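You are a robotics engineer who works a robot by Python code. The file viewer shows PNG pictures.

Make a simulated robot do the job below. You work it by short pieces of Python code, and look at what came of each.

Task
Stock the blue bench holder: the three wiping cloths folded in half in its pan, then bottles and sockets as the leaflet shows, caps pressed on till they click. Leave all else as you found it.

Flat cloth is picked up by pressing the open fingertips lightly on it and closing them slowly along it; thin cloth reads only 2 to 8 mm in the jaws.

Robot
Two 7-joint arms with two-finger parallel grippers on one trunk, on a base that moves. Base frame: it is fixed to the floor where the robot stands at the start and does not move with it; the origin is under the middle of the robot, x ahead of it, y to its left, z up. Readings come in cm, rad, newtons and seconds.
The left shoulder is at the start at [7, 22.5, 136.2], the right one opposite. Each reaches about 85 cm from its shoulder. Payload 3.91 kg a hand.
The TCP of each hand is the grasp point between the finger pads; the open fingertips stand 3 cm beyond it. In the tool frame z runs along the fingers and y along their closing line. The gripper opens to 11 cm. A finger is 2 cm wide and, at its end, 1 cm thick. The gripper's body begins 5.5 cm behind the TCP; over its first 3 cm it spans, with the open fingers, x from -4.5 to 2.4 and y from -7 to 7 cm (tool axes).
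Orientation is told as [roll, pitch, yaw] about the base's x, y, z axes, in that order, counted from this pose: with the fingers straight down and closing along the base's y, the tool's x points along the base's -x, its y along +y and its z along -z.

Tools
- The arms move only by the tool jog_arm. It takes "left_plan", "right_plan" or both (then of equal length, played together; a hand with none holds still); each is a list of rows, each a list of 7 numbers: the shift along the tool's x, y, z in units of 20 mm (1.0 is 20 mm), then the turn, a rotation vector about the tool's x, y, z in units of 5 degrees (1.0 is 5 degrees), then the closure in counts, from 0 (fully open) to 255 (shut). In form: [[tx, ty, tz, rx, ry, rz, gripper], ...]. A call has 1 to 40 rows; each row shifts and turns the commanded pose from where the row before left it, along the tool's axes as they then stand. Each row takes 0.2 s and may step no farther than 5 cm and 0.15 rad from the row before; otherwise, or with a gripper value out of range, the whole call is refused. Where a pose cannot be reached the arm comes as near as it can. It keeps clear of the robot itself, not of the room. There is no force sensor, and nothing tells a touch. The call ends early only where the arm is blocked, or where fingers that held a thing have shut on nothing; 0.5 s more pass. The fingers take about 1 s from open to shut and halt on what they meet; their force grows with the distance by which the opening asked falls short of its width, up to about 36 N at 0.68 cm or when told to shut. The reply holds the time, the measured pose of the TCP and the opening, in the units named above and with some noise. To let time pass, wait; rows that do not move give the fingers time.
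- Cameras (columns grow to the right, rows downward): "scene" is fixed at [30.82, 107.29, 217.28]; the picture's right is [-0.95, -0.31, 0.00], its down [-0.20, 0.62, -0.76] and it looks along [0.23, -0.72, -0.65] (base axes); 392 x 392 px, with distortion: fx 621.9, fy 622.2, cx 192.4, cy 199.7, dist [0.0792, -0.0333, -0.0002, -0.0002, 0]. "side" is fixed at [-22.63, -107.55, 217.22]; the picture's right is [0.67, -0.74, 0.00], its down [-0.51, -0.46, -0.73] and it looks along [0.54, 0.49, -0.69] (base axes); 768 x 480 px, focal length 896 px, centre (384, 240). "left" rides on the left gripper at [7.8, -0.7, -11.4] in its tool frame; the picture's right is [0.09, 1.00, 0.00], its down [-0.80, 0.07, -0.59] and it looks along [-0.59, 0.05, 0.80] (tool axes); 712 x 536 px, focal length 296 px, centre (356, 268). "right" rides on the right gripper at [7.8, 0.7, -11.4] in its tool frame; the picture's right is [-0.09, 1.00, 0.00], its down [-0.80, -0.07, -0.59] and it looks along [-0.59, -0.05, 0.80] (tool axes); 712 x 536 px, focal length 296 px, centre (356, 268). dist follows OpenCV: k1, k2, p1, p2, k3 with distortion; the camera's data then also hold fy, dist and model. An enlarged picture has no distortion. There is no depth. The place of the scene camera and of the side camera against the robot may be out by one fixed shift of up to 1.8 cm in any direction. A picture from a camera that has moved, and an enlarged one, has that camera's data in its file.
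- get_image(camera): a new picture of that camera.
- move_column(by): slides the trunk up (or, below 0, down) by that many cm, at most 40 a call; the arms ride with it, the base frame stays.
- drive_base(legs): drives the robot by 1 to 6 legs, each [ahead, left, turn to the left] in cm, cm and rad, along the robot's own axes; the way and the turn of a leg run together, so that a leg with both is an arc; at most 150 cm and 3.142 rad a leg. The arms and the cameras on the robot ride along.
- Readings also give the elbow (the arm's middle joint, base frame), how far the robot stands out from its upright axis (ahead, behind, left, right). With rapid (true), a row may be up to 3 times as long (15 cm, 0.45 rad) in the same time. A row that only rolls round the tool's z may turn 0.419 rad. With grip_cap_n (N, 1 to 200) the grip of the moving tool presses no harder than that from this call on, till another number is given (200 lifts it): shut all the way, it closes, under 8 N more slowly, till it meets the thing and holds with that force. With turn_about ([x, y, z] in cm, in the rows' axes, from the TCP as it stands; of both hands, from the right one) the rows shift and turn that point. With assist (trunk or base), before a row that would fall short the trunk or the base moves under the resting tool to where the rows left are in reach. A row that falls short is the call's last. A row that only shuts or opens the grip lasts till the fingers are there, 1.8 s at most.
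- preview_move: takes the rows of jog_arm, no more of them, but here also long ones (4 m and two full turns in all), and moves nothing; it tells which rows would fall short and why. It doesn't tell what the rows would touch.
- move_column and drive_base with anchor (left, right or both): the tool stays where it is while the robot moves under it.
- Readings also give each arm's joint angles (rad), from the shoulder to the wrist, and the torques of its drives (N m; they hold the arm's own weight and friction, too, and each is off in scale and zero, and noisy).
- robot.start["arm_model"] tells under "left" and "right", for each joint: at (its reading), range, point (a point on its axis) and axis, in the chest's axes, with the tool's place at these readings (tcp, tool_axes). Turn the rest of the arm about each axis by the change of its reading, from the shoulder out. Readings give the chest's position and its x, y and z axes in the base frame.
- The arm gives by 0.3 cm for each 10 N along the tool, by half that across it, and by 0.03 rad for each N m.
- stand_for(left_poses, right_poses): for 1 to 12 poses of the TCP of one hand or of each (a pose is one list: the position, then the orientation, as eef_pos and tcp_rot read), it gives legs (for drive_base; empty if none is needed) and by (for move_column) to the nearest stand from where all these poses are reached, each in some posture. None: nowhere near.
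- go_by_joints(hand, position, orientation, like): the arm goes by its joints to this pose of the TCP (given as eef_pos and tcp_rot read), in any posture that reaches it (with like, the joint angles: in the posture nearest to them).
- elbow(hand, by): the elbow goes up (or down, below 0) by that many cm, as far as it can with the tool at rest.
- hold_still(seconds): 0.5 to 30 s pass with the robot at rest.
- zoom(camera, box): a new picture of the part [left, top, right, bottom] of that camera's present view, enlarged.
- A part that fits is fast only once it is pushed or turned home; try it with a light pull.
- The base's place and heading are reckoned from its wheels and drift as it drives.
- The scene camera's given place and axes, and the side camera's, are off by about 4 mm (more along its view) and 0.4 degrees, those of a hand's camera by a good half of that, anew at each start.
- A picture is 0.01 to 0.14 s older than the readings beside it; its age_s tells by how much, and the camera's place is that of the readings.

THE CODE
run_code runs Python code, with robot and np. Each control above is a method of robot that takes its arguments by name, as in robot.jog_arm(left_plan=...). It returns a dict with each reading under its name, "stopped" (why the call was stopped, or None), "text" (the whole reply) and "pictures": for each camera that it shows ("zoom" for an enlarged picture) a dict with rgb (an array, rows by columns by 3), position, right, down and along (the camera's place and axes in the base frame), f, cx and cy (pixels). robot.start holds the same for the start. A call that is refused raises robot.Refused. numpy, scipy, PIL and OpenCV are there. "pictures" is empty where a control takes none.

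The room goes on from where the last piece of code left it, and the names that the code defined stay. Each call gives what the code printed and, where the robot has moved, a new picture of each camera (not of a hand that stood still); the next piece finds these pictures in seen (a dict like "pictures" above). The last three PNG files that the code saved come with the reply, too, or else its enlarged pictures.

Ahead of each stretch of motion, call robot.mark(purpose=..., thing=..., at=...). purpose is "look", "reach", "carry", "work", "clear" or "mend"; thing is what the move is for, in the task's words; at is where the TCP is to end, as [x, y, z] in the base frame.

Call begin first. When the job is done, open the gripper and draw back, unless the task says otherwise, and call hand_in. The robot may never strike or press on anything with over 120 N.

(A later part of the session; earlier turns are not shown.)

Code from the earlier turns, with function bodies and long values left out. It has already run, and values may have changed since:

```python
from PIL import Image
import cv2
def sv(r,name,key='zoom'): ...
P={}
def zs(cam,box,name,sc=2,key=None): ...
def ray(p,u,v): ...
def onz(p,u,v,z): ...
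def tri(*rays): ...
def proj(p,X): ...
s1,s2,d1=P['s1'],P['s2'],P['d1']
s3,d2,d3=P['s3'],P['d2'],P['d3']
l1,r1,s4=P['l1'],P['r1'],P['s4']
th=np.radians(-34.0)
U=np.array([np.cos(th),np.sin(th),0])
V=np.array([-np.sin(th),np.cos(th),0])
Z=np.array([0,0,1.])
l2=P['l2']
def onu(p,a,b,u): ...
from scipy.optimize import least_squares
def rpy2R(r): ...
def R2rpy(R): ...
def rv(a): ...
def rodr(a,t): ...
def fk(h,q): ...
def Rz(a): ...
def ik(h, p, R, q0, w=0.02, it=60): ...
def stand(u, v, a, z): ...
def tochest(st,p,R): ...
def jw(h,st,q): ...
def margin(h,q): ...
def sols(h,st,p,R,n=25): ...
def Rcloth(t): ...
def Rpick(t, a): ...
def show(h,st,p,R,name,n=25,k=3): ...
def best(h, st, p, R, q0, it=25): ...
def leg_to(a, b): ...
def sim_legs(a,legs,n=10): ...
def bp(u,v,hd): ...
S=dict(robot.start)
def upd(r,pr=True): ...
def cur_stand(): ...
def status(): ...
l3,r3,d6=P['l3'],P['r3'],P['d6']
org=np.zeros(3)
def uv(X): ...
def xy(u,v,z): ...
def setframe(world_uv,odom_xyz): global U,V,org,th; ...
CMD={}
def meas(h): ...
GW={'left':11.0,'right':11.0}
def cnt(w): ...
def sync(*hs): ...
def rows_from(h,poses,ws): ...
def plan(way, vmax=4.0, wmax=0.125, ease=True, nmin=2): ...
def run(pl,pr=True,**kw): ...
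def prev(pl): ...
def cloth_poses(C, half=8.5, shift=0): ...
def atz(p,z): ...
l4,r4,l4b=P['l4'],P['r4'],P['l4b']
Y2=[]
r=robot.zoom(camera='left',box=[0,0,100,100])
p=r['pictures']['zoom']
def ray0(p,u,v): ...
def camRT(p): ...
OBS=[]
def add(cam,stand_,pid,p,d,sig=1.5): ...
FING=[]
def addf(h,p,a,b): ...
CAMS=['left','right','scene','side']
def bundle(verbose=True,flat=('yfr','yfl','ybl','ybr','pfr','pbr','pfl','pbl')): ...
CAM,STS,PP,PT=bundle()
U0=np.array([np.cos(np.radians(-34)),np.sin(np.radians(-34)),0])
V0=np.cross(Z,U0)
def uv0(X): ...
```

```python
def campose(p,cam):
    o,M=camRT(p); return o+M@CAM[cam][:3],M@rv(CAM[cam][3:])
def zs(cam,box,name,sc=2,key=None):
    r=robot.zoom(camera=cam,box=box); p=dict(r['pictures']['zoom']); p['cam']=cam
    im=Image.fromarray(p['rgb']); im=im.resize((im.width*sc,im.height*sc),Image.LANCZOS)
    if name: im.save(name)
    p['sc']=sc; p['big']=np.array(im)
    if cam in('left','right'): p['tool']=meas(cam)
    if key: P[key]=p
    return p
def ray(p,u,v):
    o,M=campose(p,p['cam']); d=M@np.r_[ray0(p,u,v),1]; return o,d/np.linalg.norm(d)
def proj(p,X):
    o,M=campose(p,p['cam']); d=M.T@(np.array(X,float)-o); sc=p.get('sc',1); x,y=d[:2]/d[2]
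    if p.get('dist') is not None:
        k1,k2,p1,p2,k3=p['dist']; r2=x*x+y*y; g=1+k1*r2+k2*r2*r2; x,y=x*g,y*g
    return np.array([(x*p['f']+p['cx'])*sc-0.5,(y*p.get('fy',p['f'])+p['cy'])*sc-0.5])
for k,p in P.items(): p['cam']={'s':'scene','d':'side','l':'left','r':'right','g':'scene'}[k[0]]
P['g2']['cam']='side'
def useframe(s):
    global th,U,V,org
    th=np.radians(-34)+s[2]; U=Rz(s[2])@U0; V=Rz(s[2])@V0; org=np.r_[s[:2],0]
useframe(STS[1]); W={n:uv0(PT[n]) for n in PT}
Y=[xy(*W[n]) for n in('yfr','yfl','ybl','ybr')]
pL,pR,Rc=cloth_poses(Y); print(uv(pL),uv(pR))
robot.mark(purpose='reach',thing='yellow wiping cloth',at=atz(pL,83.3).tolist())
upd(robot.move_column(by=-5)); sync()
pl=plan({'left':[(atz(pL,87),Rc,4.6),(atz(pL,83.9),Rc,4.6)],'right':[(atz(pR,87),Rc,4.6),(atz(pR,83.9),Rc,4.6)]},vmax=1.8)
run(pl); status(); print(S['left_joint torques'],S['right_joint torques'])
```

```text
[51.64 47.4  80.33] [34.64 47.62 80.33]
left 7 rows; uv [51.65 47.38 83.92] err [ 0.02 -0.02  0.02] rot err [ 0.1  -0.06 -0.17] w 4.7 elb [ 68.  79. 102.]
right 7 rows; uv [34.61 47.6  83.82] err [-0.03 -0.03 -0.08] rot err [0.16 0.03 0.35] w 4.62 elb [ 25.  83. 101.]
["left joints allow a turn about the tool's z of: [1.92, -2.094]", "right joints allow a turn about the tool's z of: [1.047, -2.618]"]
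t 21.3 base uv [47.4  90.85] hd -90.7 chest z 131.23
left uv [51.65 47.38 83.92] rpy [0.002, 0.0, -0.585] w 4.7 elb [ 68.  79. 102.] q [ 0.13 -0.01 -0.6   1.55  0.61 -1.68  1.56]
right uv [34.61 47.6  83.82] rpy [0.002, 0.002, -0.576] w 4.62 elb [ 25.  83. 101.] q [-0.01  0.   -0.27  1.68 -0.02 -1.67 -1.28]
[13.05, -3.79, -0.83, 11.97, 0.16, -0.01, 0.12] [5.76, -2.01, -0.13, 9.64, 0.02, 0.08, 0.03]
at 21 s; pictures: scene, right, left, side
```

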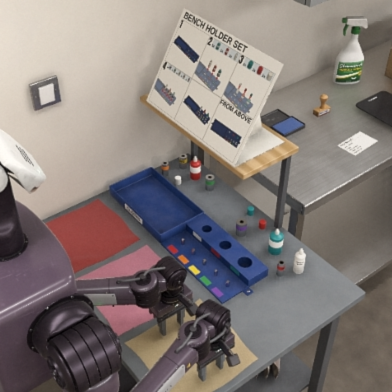

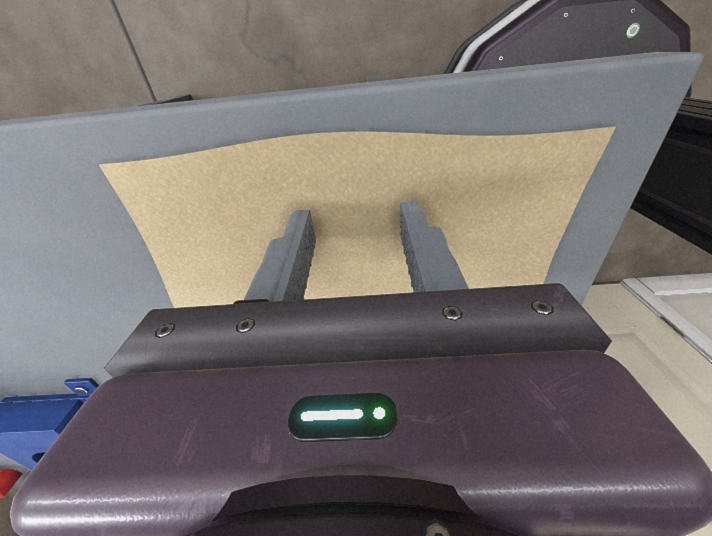

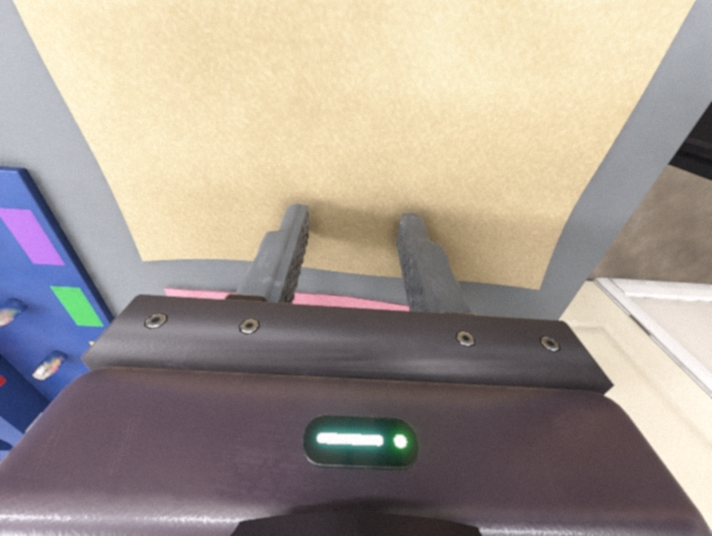

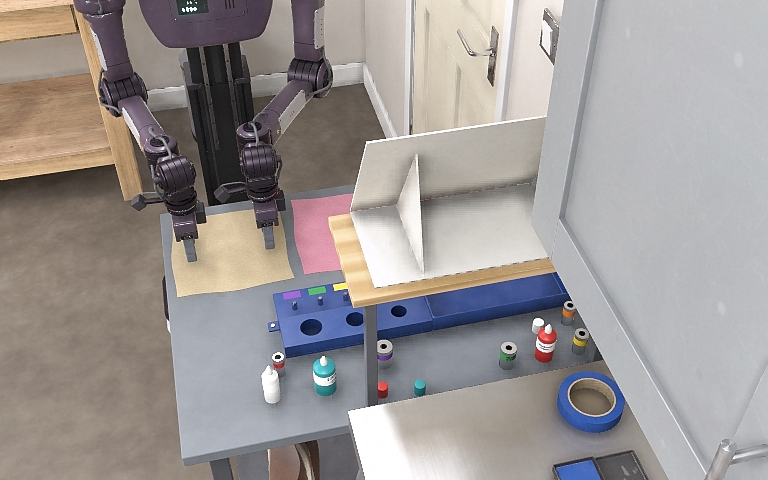

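```python
def tiles(cam,names_pts,name,half=45,keyp=None,cols=3):
    # zoom round predicted points; make a montage of crops with a grid of ticks
    base=dict(robot.get_image(camera=cam)['pictures'][cam]); base['cam']=cam
    ims=[];ps=[]
    for n,X in names_pts:
        c=proj(base,X); H,Wd=base['rgb'].shape[:2]; hw=Wd/12; hh=H/12
        cx=np.clip(c[0],hw,Wd-hw); cy=np.clip(c[1],hh,H-hh)
        p=zs(cam,[int(round(cx-hw)),int(round(cy-hh)),int(round(cx+hw)),int(round(cy+hh))],None,sc=1); ps.append(p)
        q=proj(p,X); x0=int(np.clip(q[0]-100,0,p['rgb'].shape[1]-200)); y0=int(np.clip(q[1]-100,0,p['rgb'].shape[0]-200)); p['off']=(x0,y0); p['pred']=q
        t=cv2.resize(p['rgb'][y0:y0+200,x0:x0+200],(400,400),interpolation=cv2.INTER_CUBIC)
        qq=((q-[x0,y0]+0.5)*2-0.5).round().astype(int); cv2.circle(t,(int(qq[0]),int(qq[1])),2,(255,0,255),-1); cv2.putText(t,n,(5,20),0,0.7,(255,255,0),2); ims.append(t)
    while len(ims)%cols: ims.append(np.zeros_like(ims[0]))
    Image.fromarray(np.vstack([np.hstack(ims[i:i+cols]) for i in range(0,len(ims),cols)])).save(name)
    return dict(zip([n for n,_ in names_pts],ps))
def tile_xy(p,x,y): return ((x%400+0.5)/2-0.5+p['off'][0],(y%400+0.5)/2-0.5+p['off'][1])
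TL=tiles('left',[(n,xy(*W[n])) for n in('yfl','ybl','pbr','plateFR','peg5','peg4')],'a.png')
TR=tiles('right',[(n,xy(*W[n])) for n in('yfr','ybr','screw')],'b.png')
```

```text
at 21 s; pictures: a.png, b.png
```

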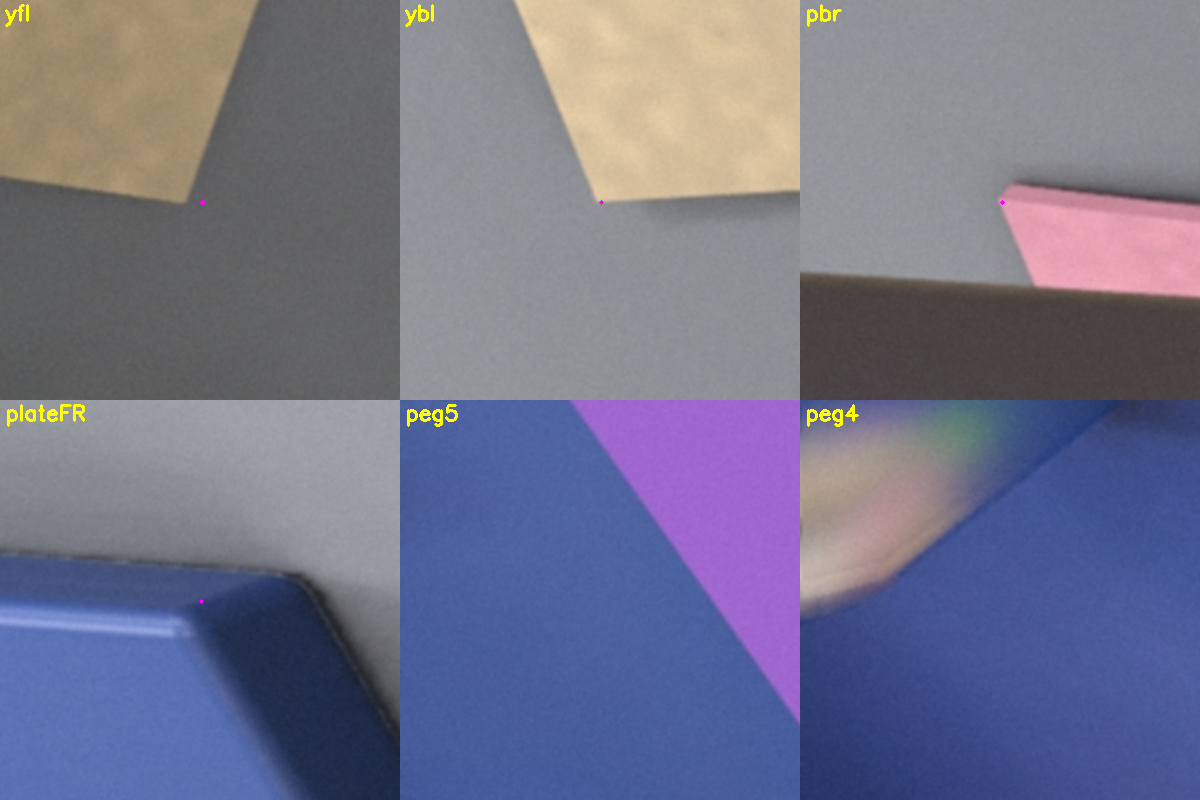

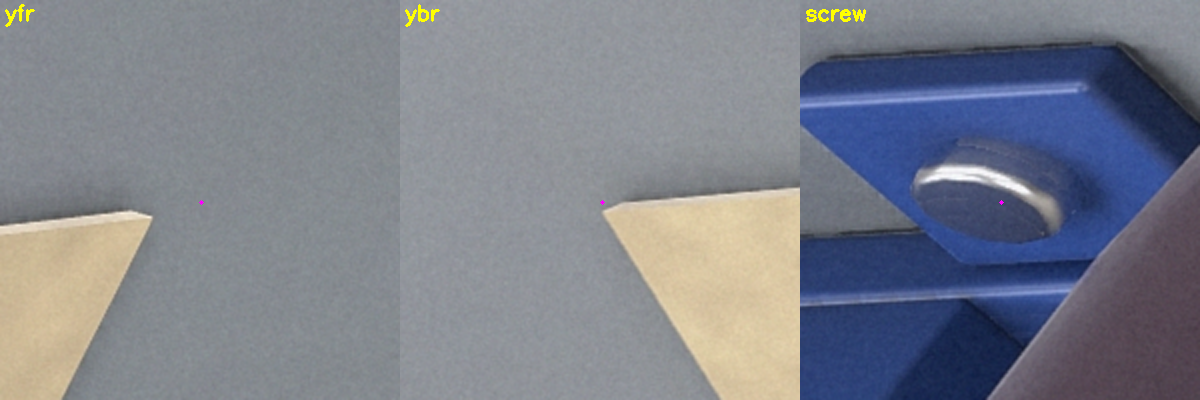

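```python
def addt(cam,st,pid,T,d,sig=1.5):
    for n,q in d.items(): add(cam,st,pid,T[n],{n:tile_xy(T[n],*q)},sig)
addt('left',1,'L3',TL,{'yfl':(187,203),'ybl':(597,202),'pbr':(1000,201)})
addt('right',1,'R3',TR,{'yfr':(153,216),'ybr':(602,211),'screw':(985,211)})
CAM,STS,PP,PT=bundle(); useframe(STS[1]); W={n:uv0(PT[n]) for n in PT}; print(W['yfl'],W['screw'])
t0=(np.array(S['left_joint torques']),np.array(S['right_joint torques']))
def force(h,t_ref):
    q=np.array(S[h+'_joint angles']); P_,R_,pt,ax=fk(h,q); J=np.cross(ax,P_-pt).T/100
    dt=np.array(S[h+'_joint torques'])-t_ref; F=np.linalg.lstsq(J.T,-dt,rcond=None)[0]; C=np.array(S['chest axes']).T; F=C@F
    return np.array([F@U,F@V,F[2]])
zp=83.1
pl=plan({'left':[(atz(pL,zp),Rc,4.6)],'right':[(atz(pR,zp),Rc,4.6)]},vmax=0.4,ease=False)
run(pl); print(force('left',t0[0]),force('right',t0[1]))
```

```text
rms 0.46 fing [-0.55  0.55 -0.49 -0.48  0.53  0.08]
left [ 0.06 -0.14  0.35] [-0.32 -0.08  0.07]
right [-0.03  0.23  0.11] [ 0.18 -0.05 -0.01]
scene [-1.28 -0.17 -1.05] [-0.13  0.11  0.  ]
side [ 0.34 -0.9   0.39] [ 0.23 -0.12  0.04]
{0: ([0.0, 0.0], np.float64(0.0)), 1: ([2.15, -0.87], np.float64(1.4))}
[55.85 59.98 80.26] [48.72 22.13 80.72]
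left 3 rows; uv [51.64 47.44 83.16] err [ 0.04 -0.02  0.06] rot err [ 0.    0.   -0.17] w 4.59 elb [ 68.  79. 102.]
right 3 rows; uv [34.55 47.62 83.23] err [-0.05 -0.06  0.13] rot err [0.09 0.14 0.35] w 4.62 elb [ 25.  83. 101.]
["left joints allow a turn about the tool's z of: [2.443, -2.094]", "right joints allow a turn about the tool's z of: [1.222, -2.793]"]
[0.83 1.18 3.83] [-2.09  3.62  6.06]
at 23 s; pictures: scene, right, left, side
```

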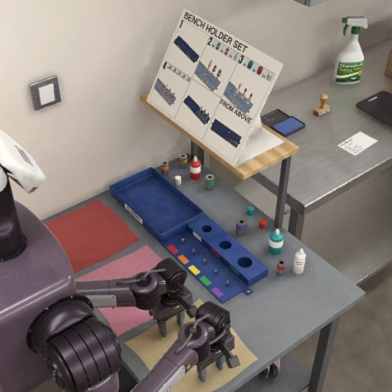

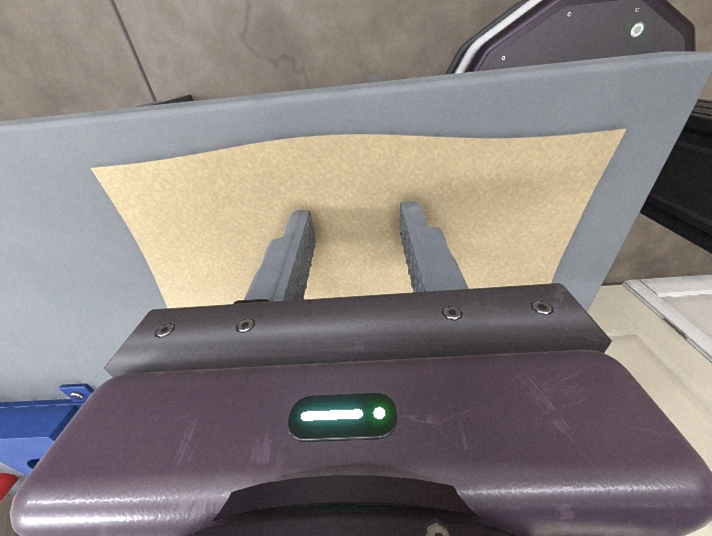

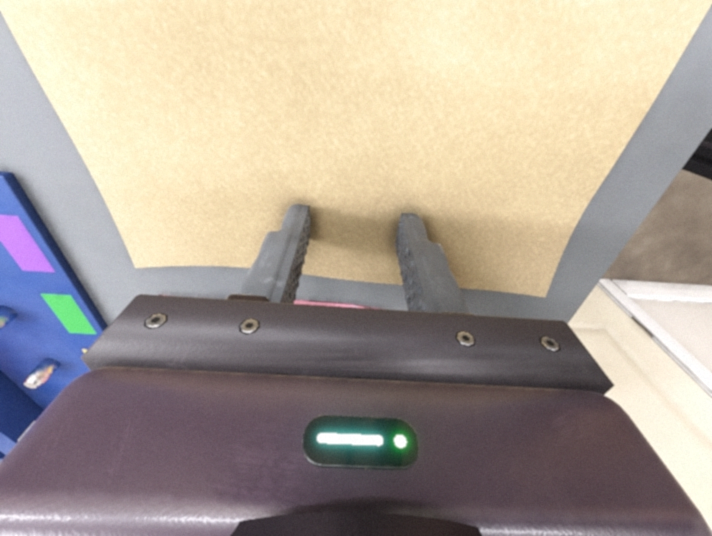

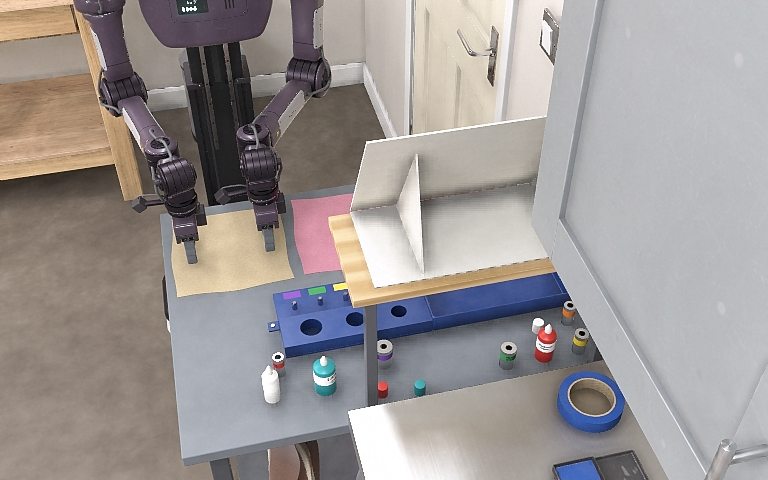

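```python
robot.mark(purpose='work',thing='yellow wiping cloth',at=atz(pL,83.1).tolist())
ws=list(np.linspace(4.6,0,11)[1:])+[0,0]
pl={'left':([(atz(pL,83.05),Rc)]*len(ws),ws),'right':([CMD['right']]*len(ws),ws)}
run(pl); print(force('left',t0[0]),force('right',t0[1]))
p=zs('scene',[115,285,275,392],'a.png',sc=2); p=zs('side',[150,180,330,300],'b.png',sc=1)
```

```text
left 12 rows; uv [51.6  47.39 83.15] err [-0.   -0.07  0.1 ] rot err [-0.25  0.03  0.35] w 0.0 elb [ 68.  79. 102.]
right 12 rows; uv [34.64 47.61 83.23] err [ 0.04 -0.07  0.13] rot err [0.09 0.14 0.46] w 0.22 elb [ 25.  83. 101.]
["left joints allow a turn about the tool's z of: [2.443, -2.094]", "right joints allow a turn about the tool's z of: [1.222, -2.793]"]
[1.04 0.03 6.93] [0.1  2.25 5.1 ]
at 34 s; pictures: scene, right, left, side, a.png, b.png
```

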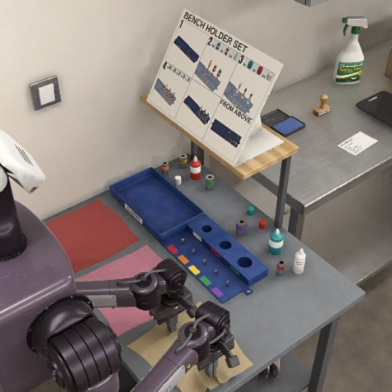

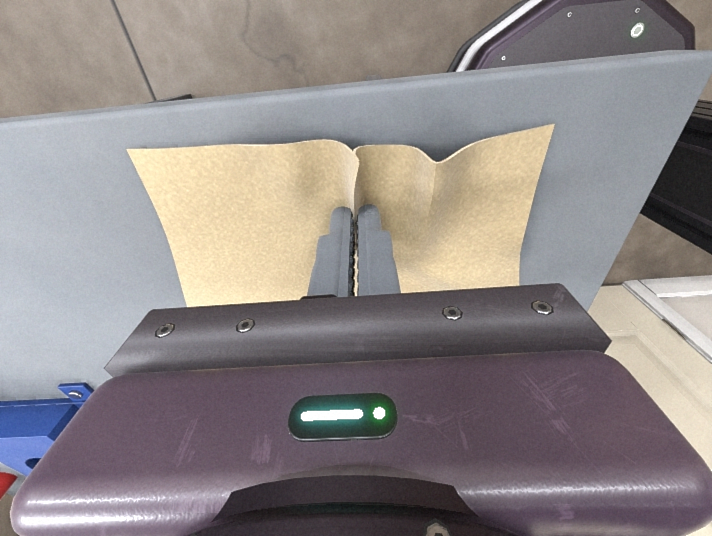

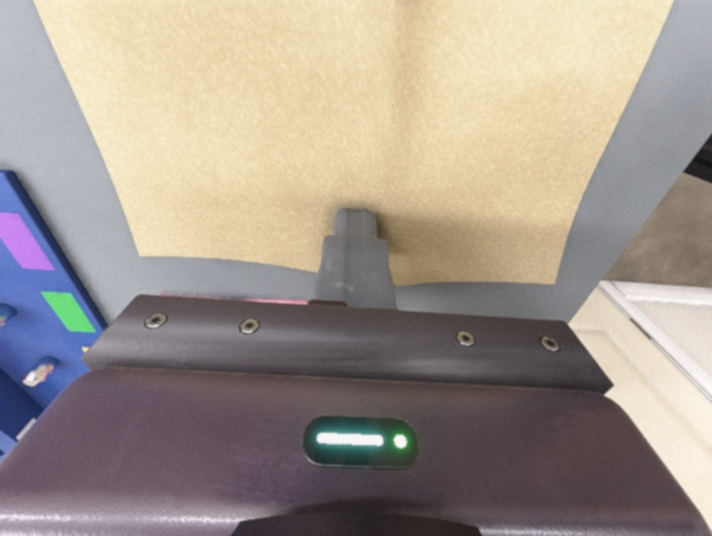

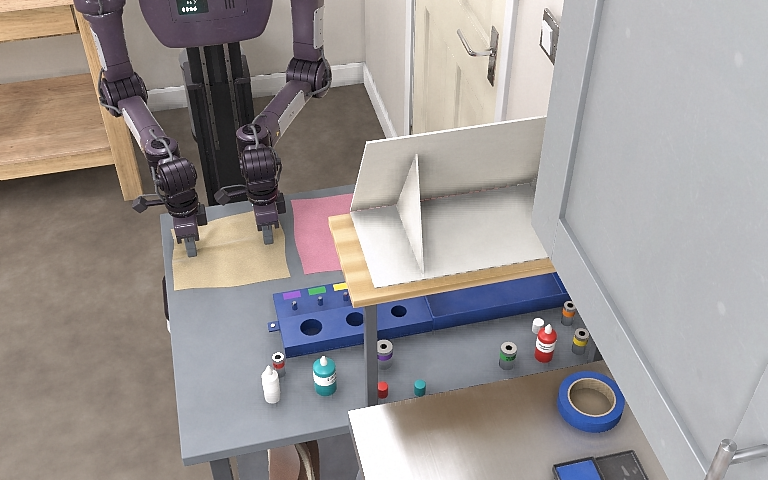

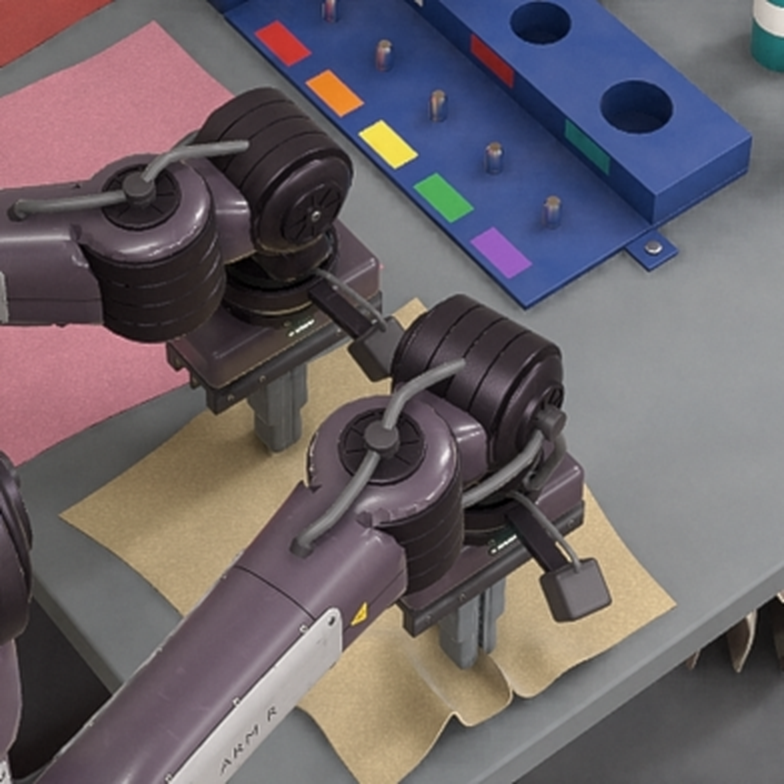

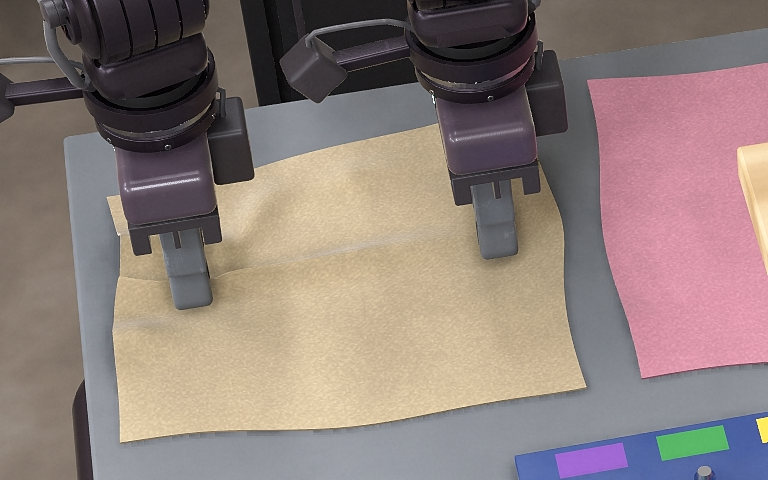

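```python
pa=zs('left',[110,60,600,330],'a.png',sc=2); pb=zs('right',[110,90,570,320],'b.png',sc=2); pc=zs('right',[290,120,460,300],'c.png',sc=1)
```

```text
at 34 s; pictures: a.png, b.png, c.png
```

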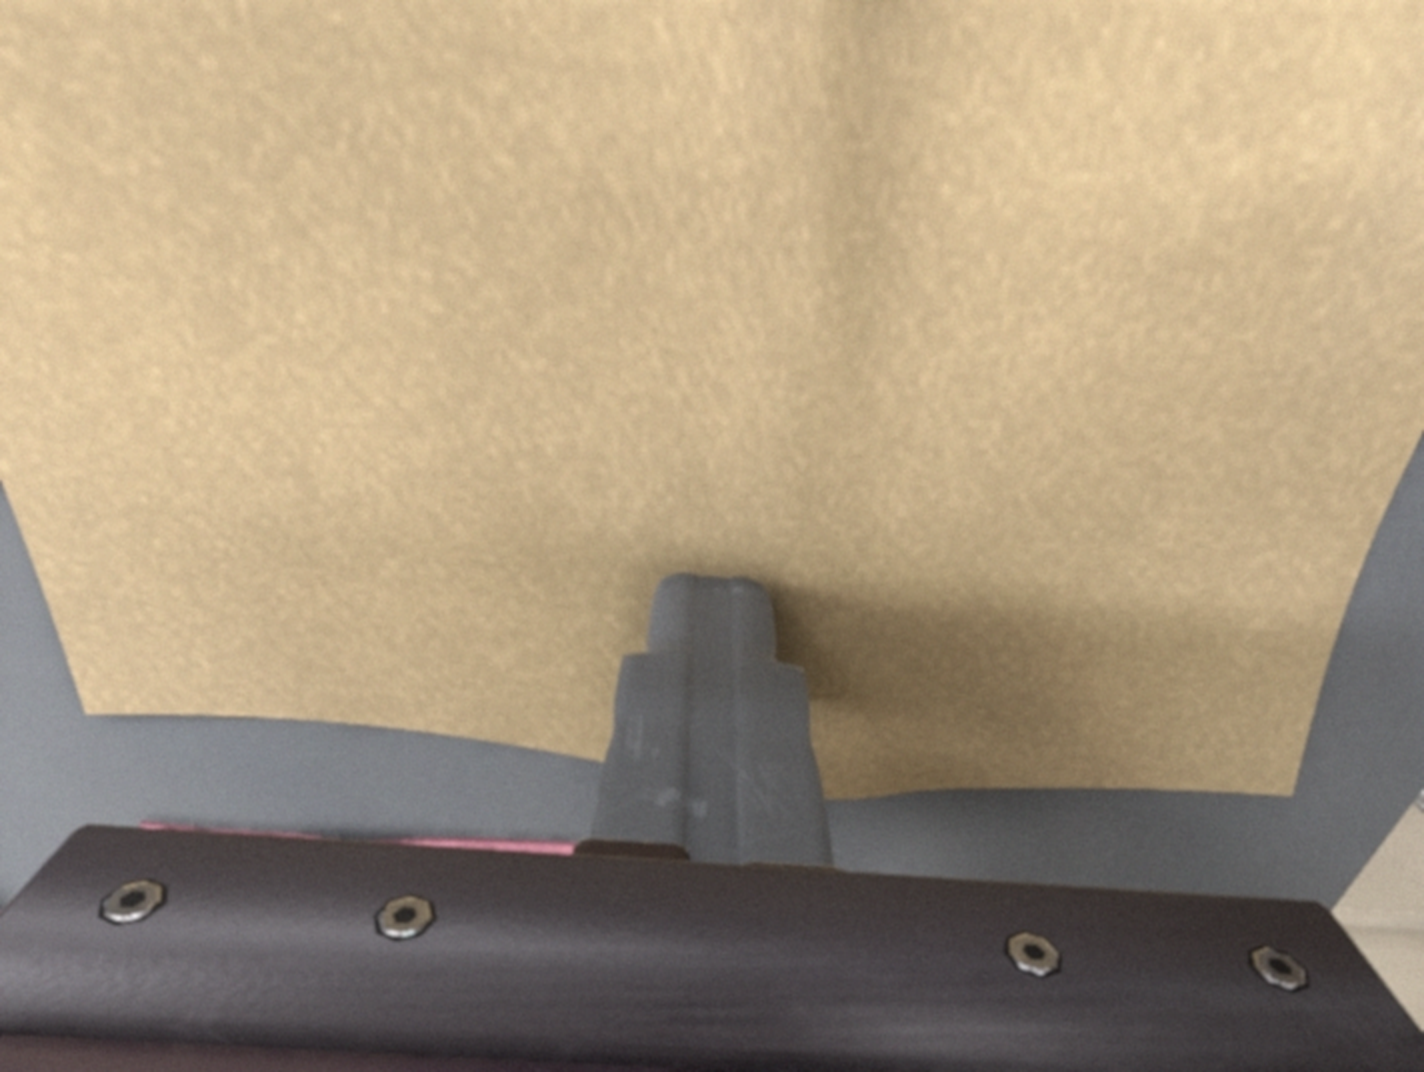

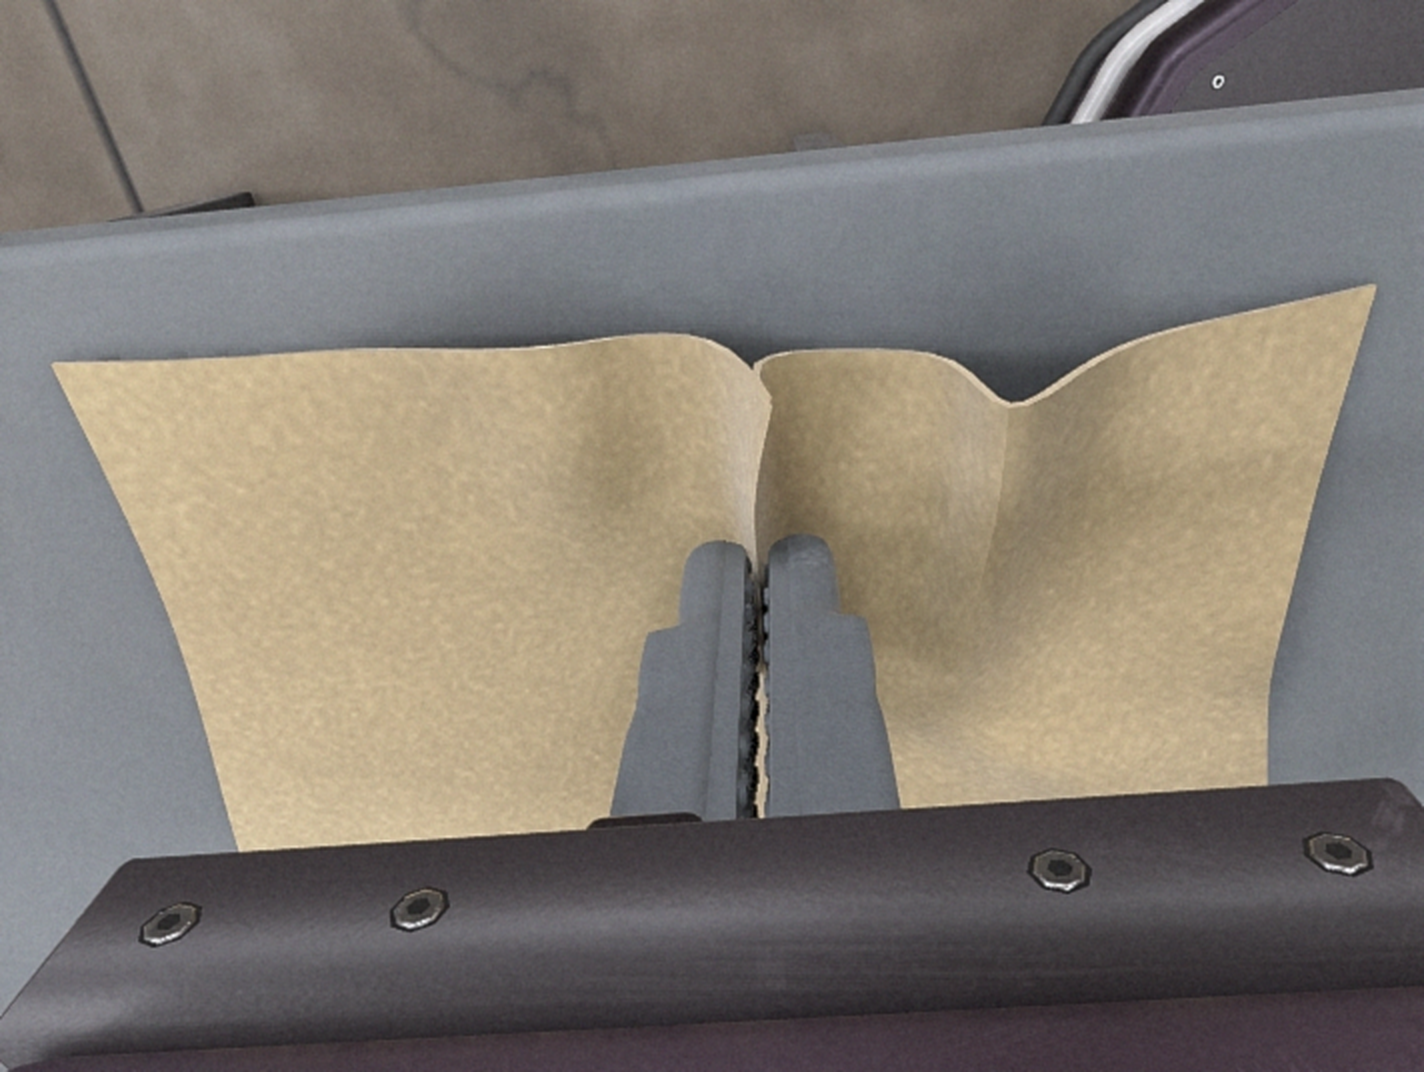

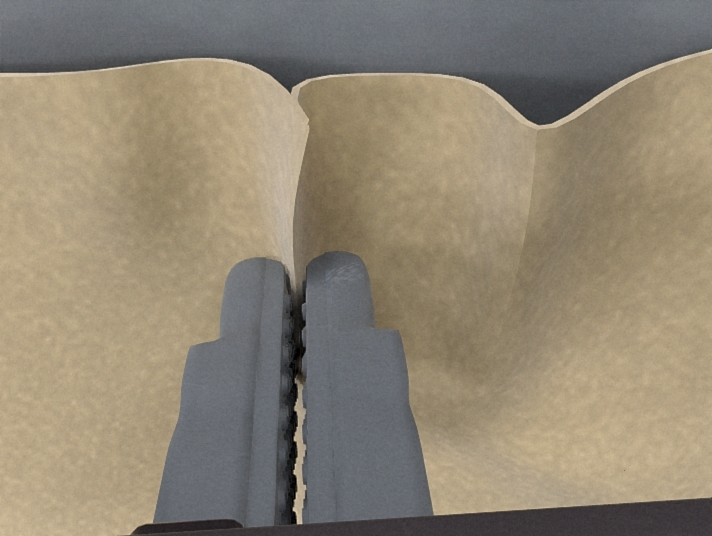

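```python
for n,q in {'br':(52,362),'fr':(1376,285),'e1':(670,334),'e2':(800,351),'e3':(920,352)}.items(): print(n,uv(onz(pb,*q,80.26)))
for n,q in {'bl':(86,714),'fl':(1294,796)}.items(): print(n,uv(onz(pa,*q,80.26)))
ps_=zs('scene',[160,350,240,392],'a.png',sc=2)
pd_=zs('side',[160,215,250,290],'b.png',sc=1)
for zz in (81,81.5,82,82.5): print(zz,uv(onz(pb,771,401,zz)),uv(onz(pb,1017,404,zz)))
```

```text
br [29.78 37.31 80.26]
fr [30.52 56.85 80.26]
e1 [30.24 46.66 80.26]
e2 [30.66 48.56 80.26]
e3 [30.84 50.34 80.26]
bl [54.57 35.23 80.26]
fl [54.62 60.03 80.26]
81 [31.13 48.08 81.  ] [31.51 51.66 81.  ]
81.5 [30.99 48.08 81.5 ] [31.35 51.54 81.5 ]
82 [30.84 48.09 82.  ] [31.19 51.42 82.  ]
82.5 [30.69 48.1  82.5 ] [31.03 51.3  82.5 ]
at 34 s; pictures: a.png, b.png
```

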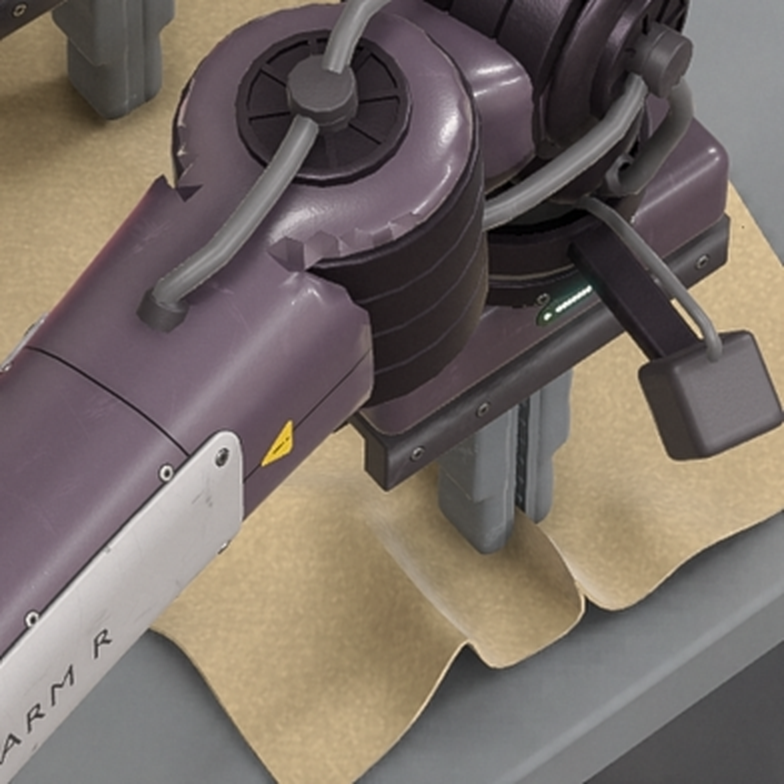

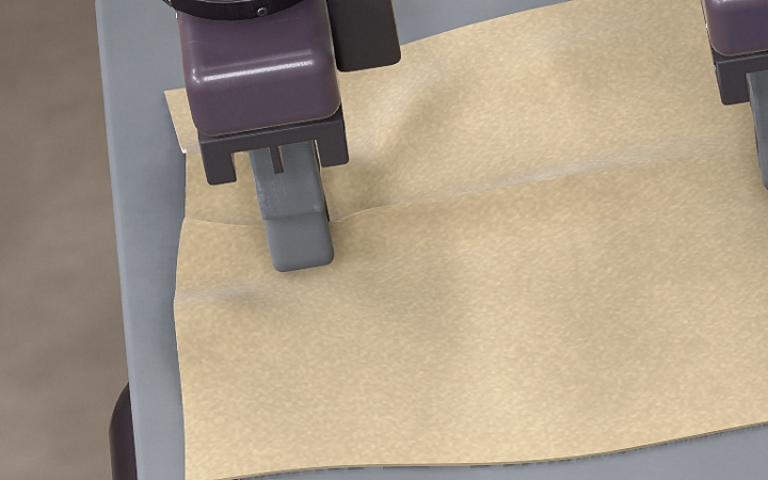

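```python
for a,b in (((771,401),(581,596)),((1017,404),(470,643)),((920,352),(498,667)),((670,334),(622,610))):
    X,e=tri(ray(pb,*a),ray(ps_,*b)); print(uv(X),e)
print(uv(tri(ray(pb,771,401),ray(pd_,186,217))[0]))
```

```text
[29.72 47.82 83.04] [0.84, 0.84]
[30.07 50.87 83.5 ] [0.62, 0.62]
[29.99 49.97 81.43] [0.56, 0.56]
[29.63 46.31 80.54] [0.67, 0.67]
[30.35 47.91 81.56]
at 34 s; pictures: none, as the robot has not moved
```

```python
def campose(p,cam):
    o,M=camRT(p); o,M=o+M@CAM[cam][:3],M@rv(CAM[cam][3:])
    if cam in('scene','side'):
        Rs=Rz(th-np.radians(-34)); o=Rs@o+org; M=Rs@M
    return o,M
for a,b in (((771,401),(581,596)),((1017,404),(470,643)),((920,352),(498,667)),((670,334),(622,610))):
    X,e=tri(ray(pb,*a),ray(ps_,*b)); print(uv(X),e)
```

```text
[30.94 48.03 81.25] [0.12, 0.12]
[31.16 51.41 82.02] [0.02, 0.02]
[31.01 50.42 80.01] [0.11, 0.11]
[30.48 46.68 79.7 ] [0.14, 0.14]
at 34 s; pictures: none, as the robot has not moved
```

```python
pL=xy(51.4,47.63,0)
robot.mark(purpose='mend',thing='yellow wiping cloth',at=atz(pL,82.85).tolist())
poses=[(atz(pL,z),Rc) for z in (83.6,84.0,84.1,84.1,84.0,83.7,83.2,82.85)]
run({'left':(poses,[0,2.0,4.4,4.4,4.4,4.4,4.4,4.4])}); print(force('left',t0[0]))
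def pinch(hs,w0):
    ws=list(np.linspace(w0,0,8)[1:])
    run({h:([CMD[h]]*len(ws),ws) for h in hs})
pinch(['left'],4.4); print(force('left',t0[0]),S['clock'])
```

```text
left 8 rows; uv [51.44 47.61 83.14] err [ 0.04 -0.02  0.29] rot err [-0.19 -0.08  0.35] w 4.45 elb [ 68.  79. 102.]
["left joints allow a turn about the tool's z of: [6.109, -2.094]"]
[ 6.75  5.08 16.04]
STOPPED stopped in row 3 (left hand): the held thing left the tool; the commanded pose is now the measured one
left 7 rows; uv [51.4  47.55 83.16] err [-0.   -0.08  0.31] rot err [-0.06 -0.3   0.17] w 2.49 elb [ 68.  79. 102.]
["left joints allow a turn about the tool's z of: [2.269, -2.094]", 'stopped in row 3 (left hand): the held thing left the tool; the commanded pose is now the measured one']
[0.35 0.34 4.15] 38.1
at 38 s; pictures: scene, left, side
```

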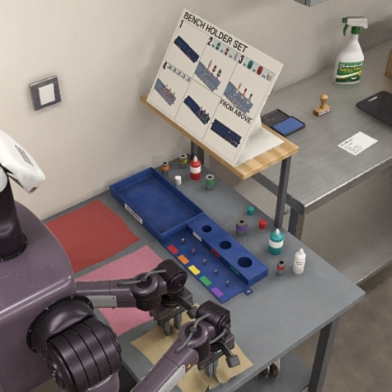

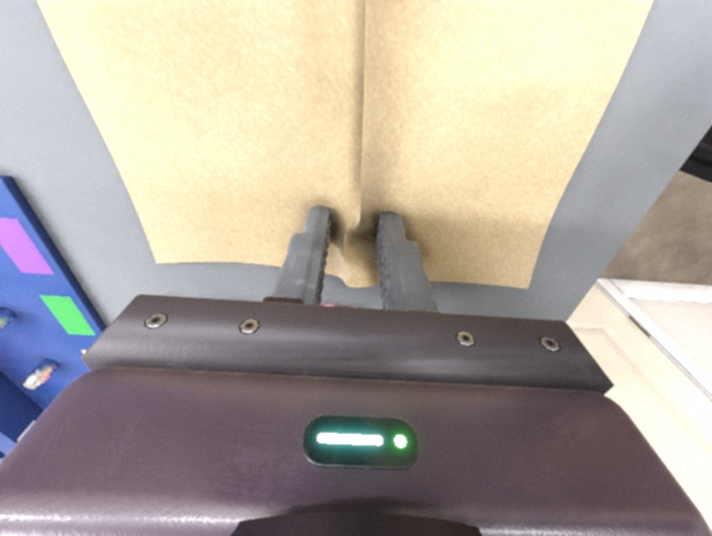

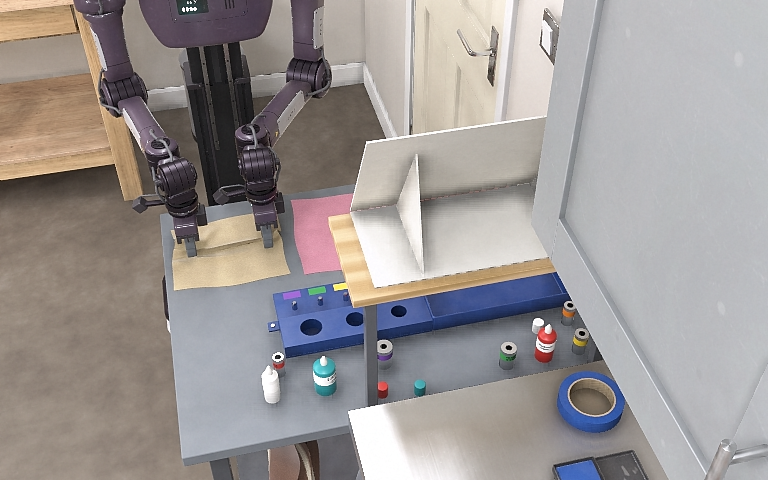

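```python
sync('left'); GW['left']=2.5
robot.mark(purpose='work',thing='yellow wiping cloth',at=atz(pL,83.0).tolist())
pp_=(atz(pL,82.98),Rc)
run({'left':([pp_]*5,[2.4,1.8,1.2,0.6,0])}); print(force('left',t0[0]),S['clock'])
pa=zs('left',[250,130,470,320],'a.png',sc=1)
```

```text
left 5 rows; uv [51.37 47.67 83.16] err [-0.03  0.04  0.18] rot err [-0.1   0.06  0.17] w 0.95 elb [ 68.  79. 102.]
["left joints allow a turn about the tool's z of: [6.109, -2.094]"]
[0.34 1.8  7.09] 40.3
at 40 s; pictures: scene, left, side, a.png
```

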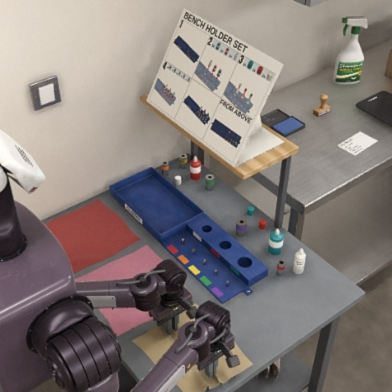

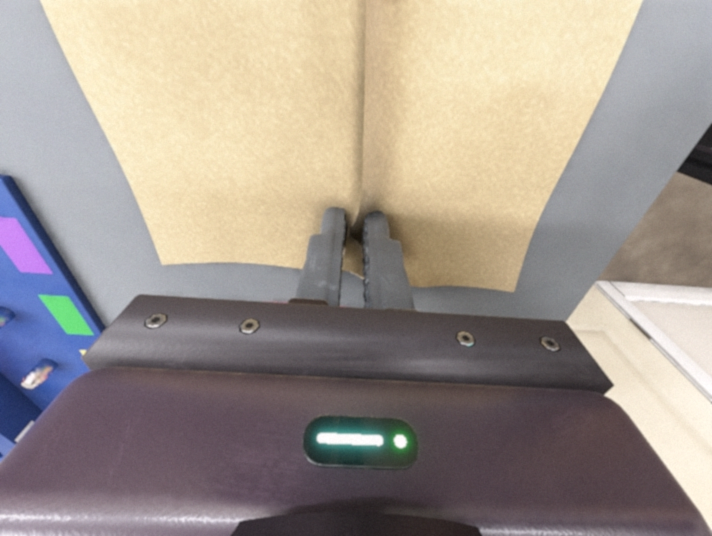

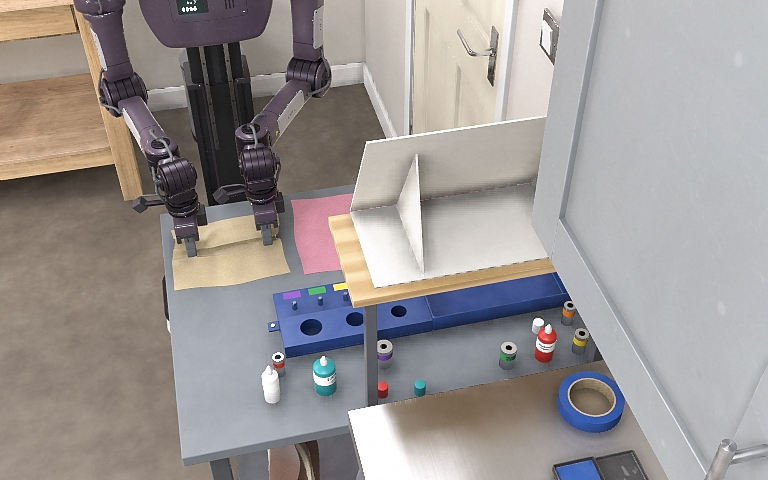

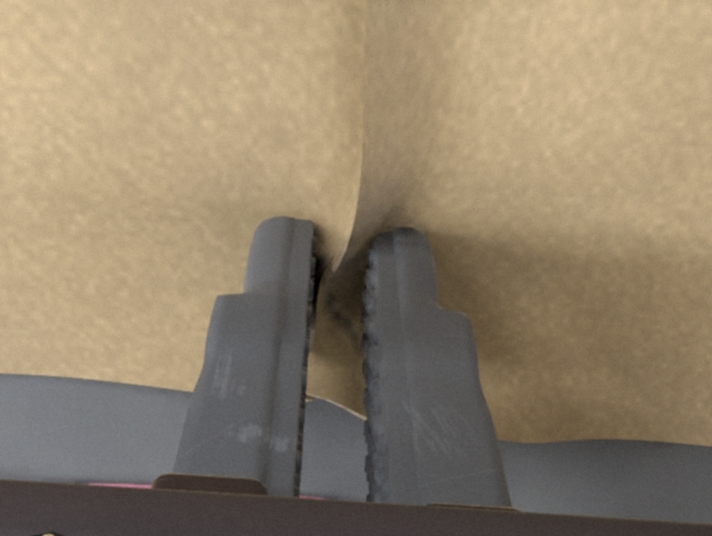

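```python
robot.mark(purpose='carry',thing='yellow wiping cloth',at=atz(pL,86).tolist())
pRc=CMD['right'][0].copy()
zsq=[83.15,83.25,83.35,83.6,84.3,85.3,86.0]
run({'left':([(atz(pL,z),Rc) for z in zsq],[0]*7),'right':([(atz(pRc,z),Rc) for z in zsq],[0]*7)})
pa=zs('left',[250,130,470,320],'a.png',sc=1)
```

```text
left 7 rows; uv [51.27 47.6  85.97] err [-0.13 -0.03 -0.03] rot err [-0.1   0.06  0.17] w 0.28 elb [ 69.  78. 102.]
right 7 rows; uv [34.62 47.56 86.12] err [ 0.02 -0.12  0.12] rot err [0.22 0.13 0.35] w 0.22 elb [ 25.  82. 101.]
["left joints allow a turn about the tool's z of: [1.745, -1.92]", "right joints allow a turn about the tool's z of: [0.873, -2.094]"]
at 43 s; pictures: scene, right, left, side, a.png
```

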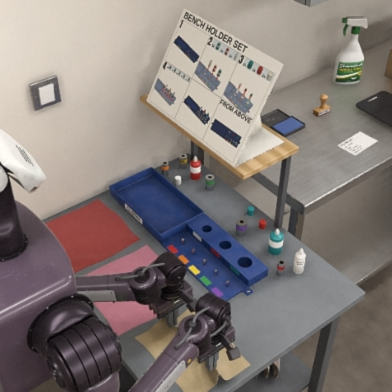

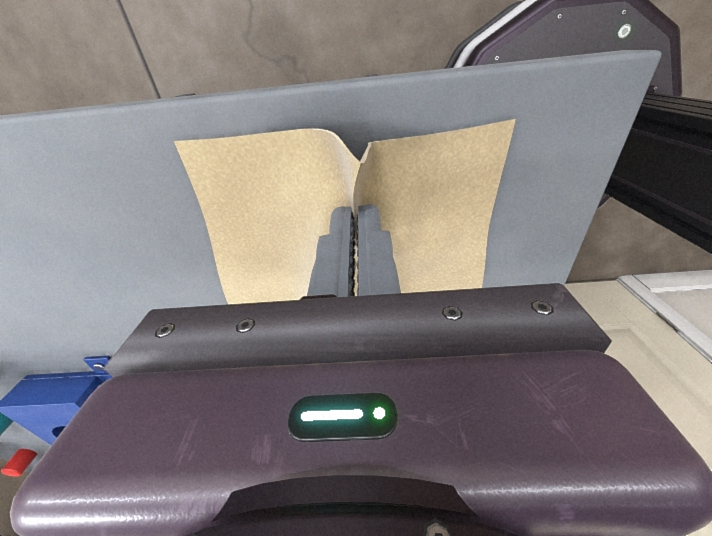

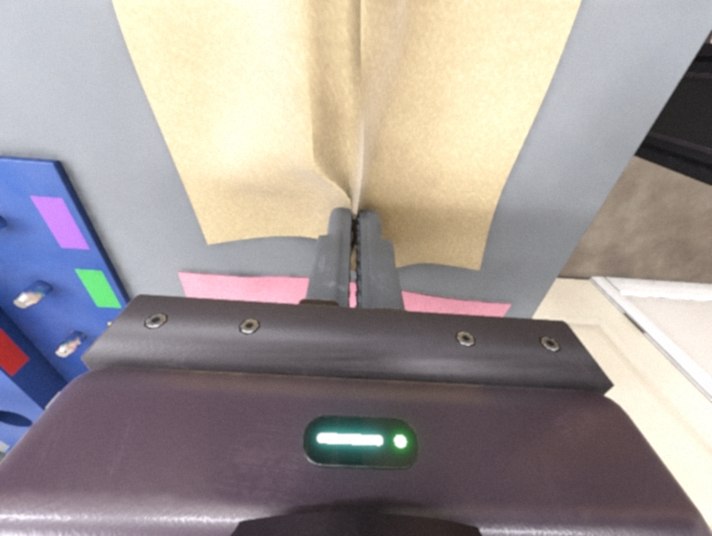

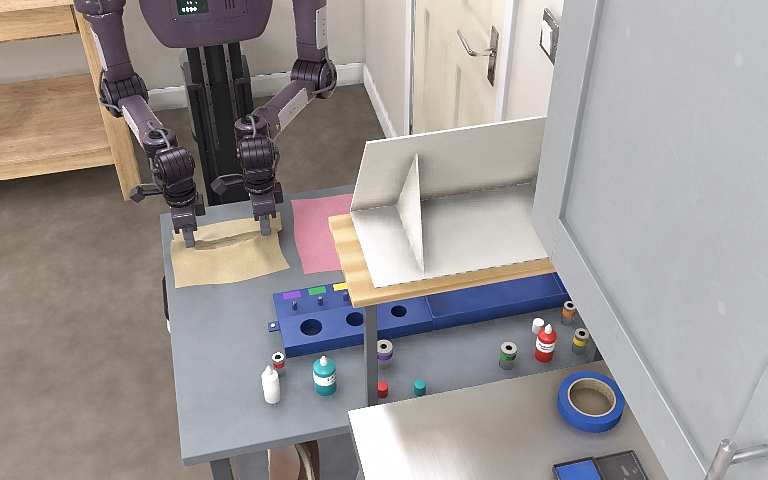

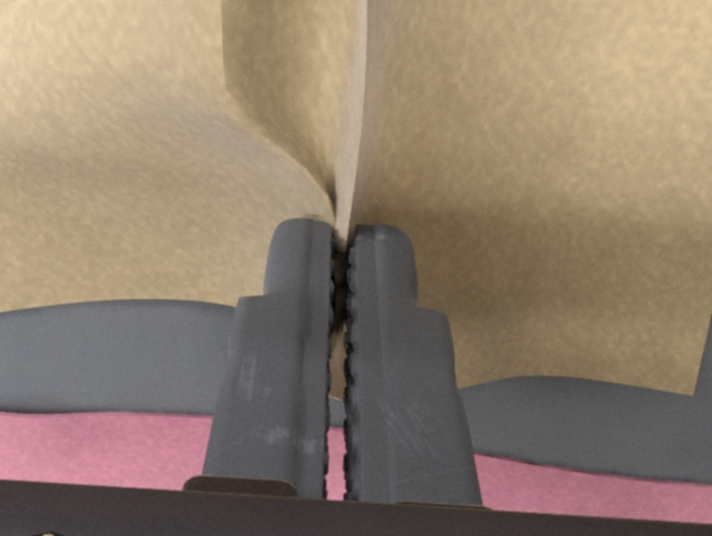

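```python
def Rcloth(t):
    t=np.radians(t); z=-np.cos(t)*Z-np.sin(t)*V; x=-U; return np.c_[x,np.cross(z,x),z]
def two(uc,vt,zt,t,half,w=0):
    # both hands by fingertip position
    R=Rcloth(t); return {'left':(xy(uc+half,vt,zt)-3*R[:,2],R,w),'right':(xy(uc-half,vt,zt)-3*R[:,2],R,w)}
def ways(*ds): return {h:[d[h] for d in ds] for h in ds[0]}
half=8.45
pl=plan(ways(two(43,47.5,89,5,half),two(43,44,96,28,half)),vmax=1.8,wmax=0.07)
r=prev(pl)
if 'every row' in r['text']:
    robot.mark(purpose='carry',thing='yellow wiping cloth',at=pl['left'][0][-1][0].tolist()); run(pl); status()
    p=zs('side',[140,130,340,280],'a.png',sc=1); p=zs('scene',[110,250,270,392],'b.png',sc=2)
```

```text
every row is in reach
left 12 rows; uv [51.37 45.34 98.65] err [-0.08 -0.07  0.  ] rot err [ 0.02 -0.15 -0.11] w 0.28 elb [ 78.  73. 104.]
right 12 rows; uv [34.67 45.39 98.74] err [ 0.12 -0.02  0.09] rot err [0.14 0.25 0.57] w 0.22 elb [ 18.  84. 102.]
["left joints allow a turn about the tool's z of: [2.618, -1.396]", "right joints allow a turn about the tool's z of: [4.887, -2.618]"]
t 45.6 base uv [47.35 90.91] hd -90.6 chest z 131.23
left uv [51.37 45.34 98.65] rpy [-0.487, -0.002, -0.571] w 0.28 elb [ 78.  73. 104.] q [ 0.34  0.35 -0.98  2.02  0.68 -1.67  1.92]
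right uv [34.67 45.39 98.74] rpy [-0.489, 0.005, -0.559] w 0.22 elb [ 18.  84. 102.] q [-0.03  0.25 -0.41  2.16 -0.04 -1.58 -1.07]
at 47 s; pictures: scene, right, left, side, a.png, b.png
```

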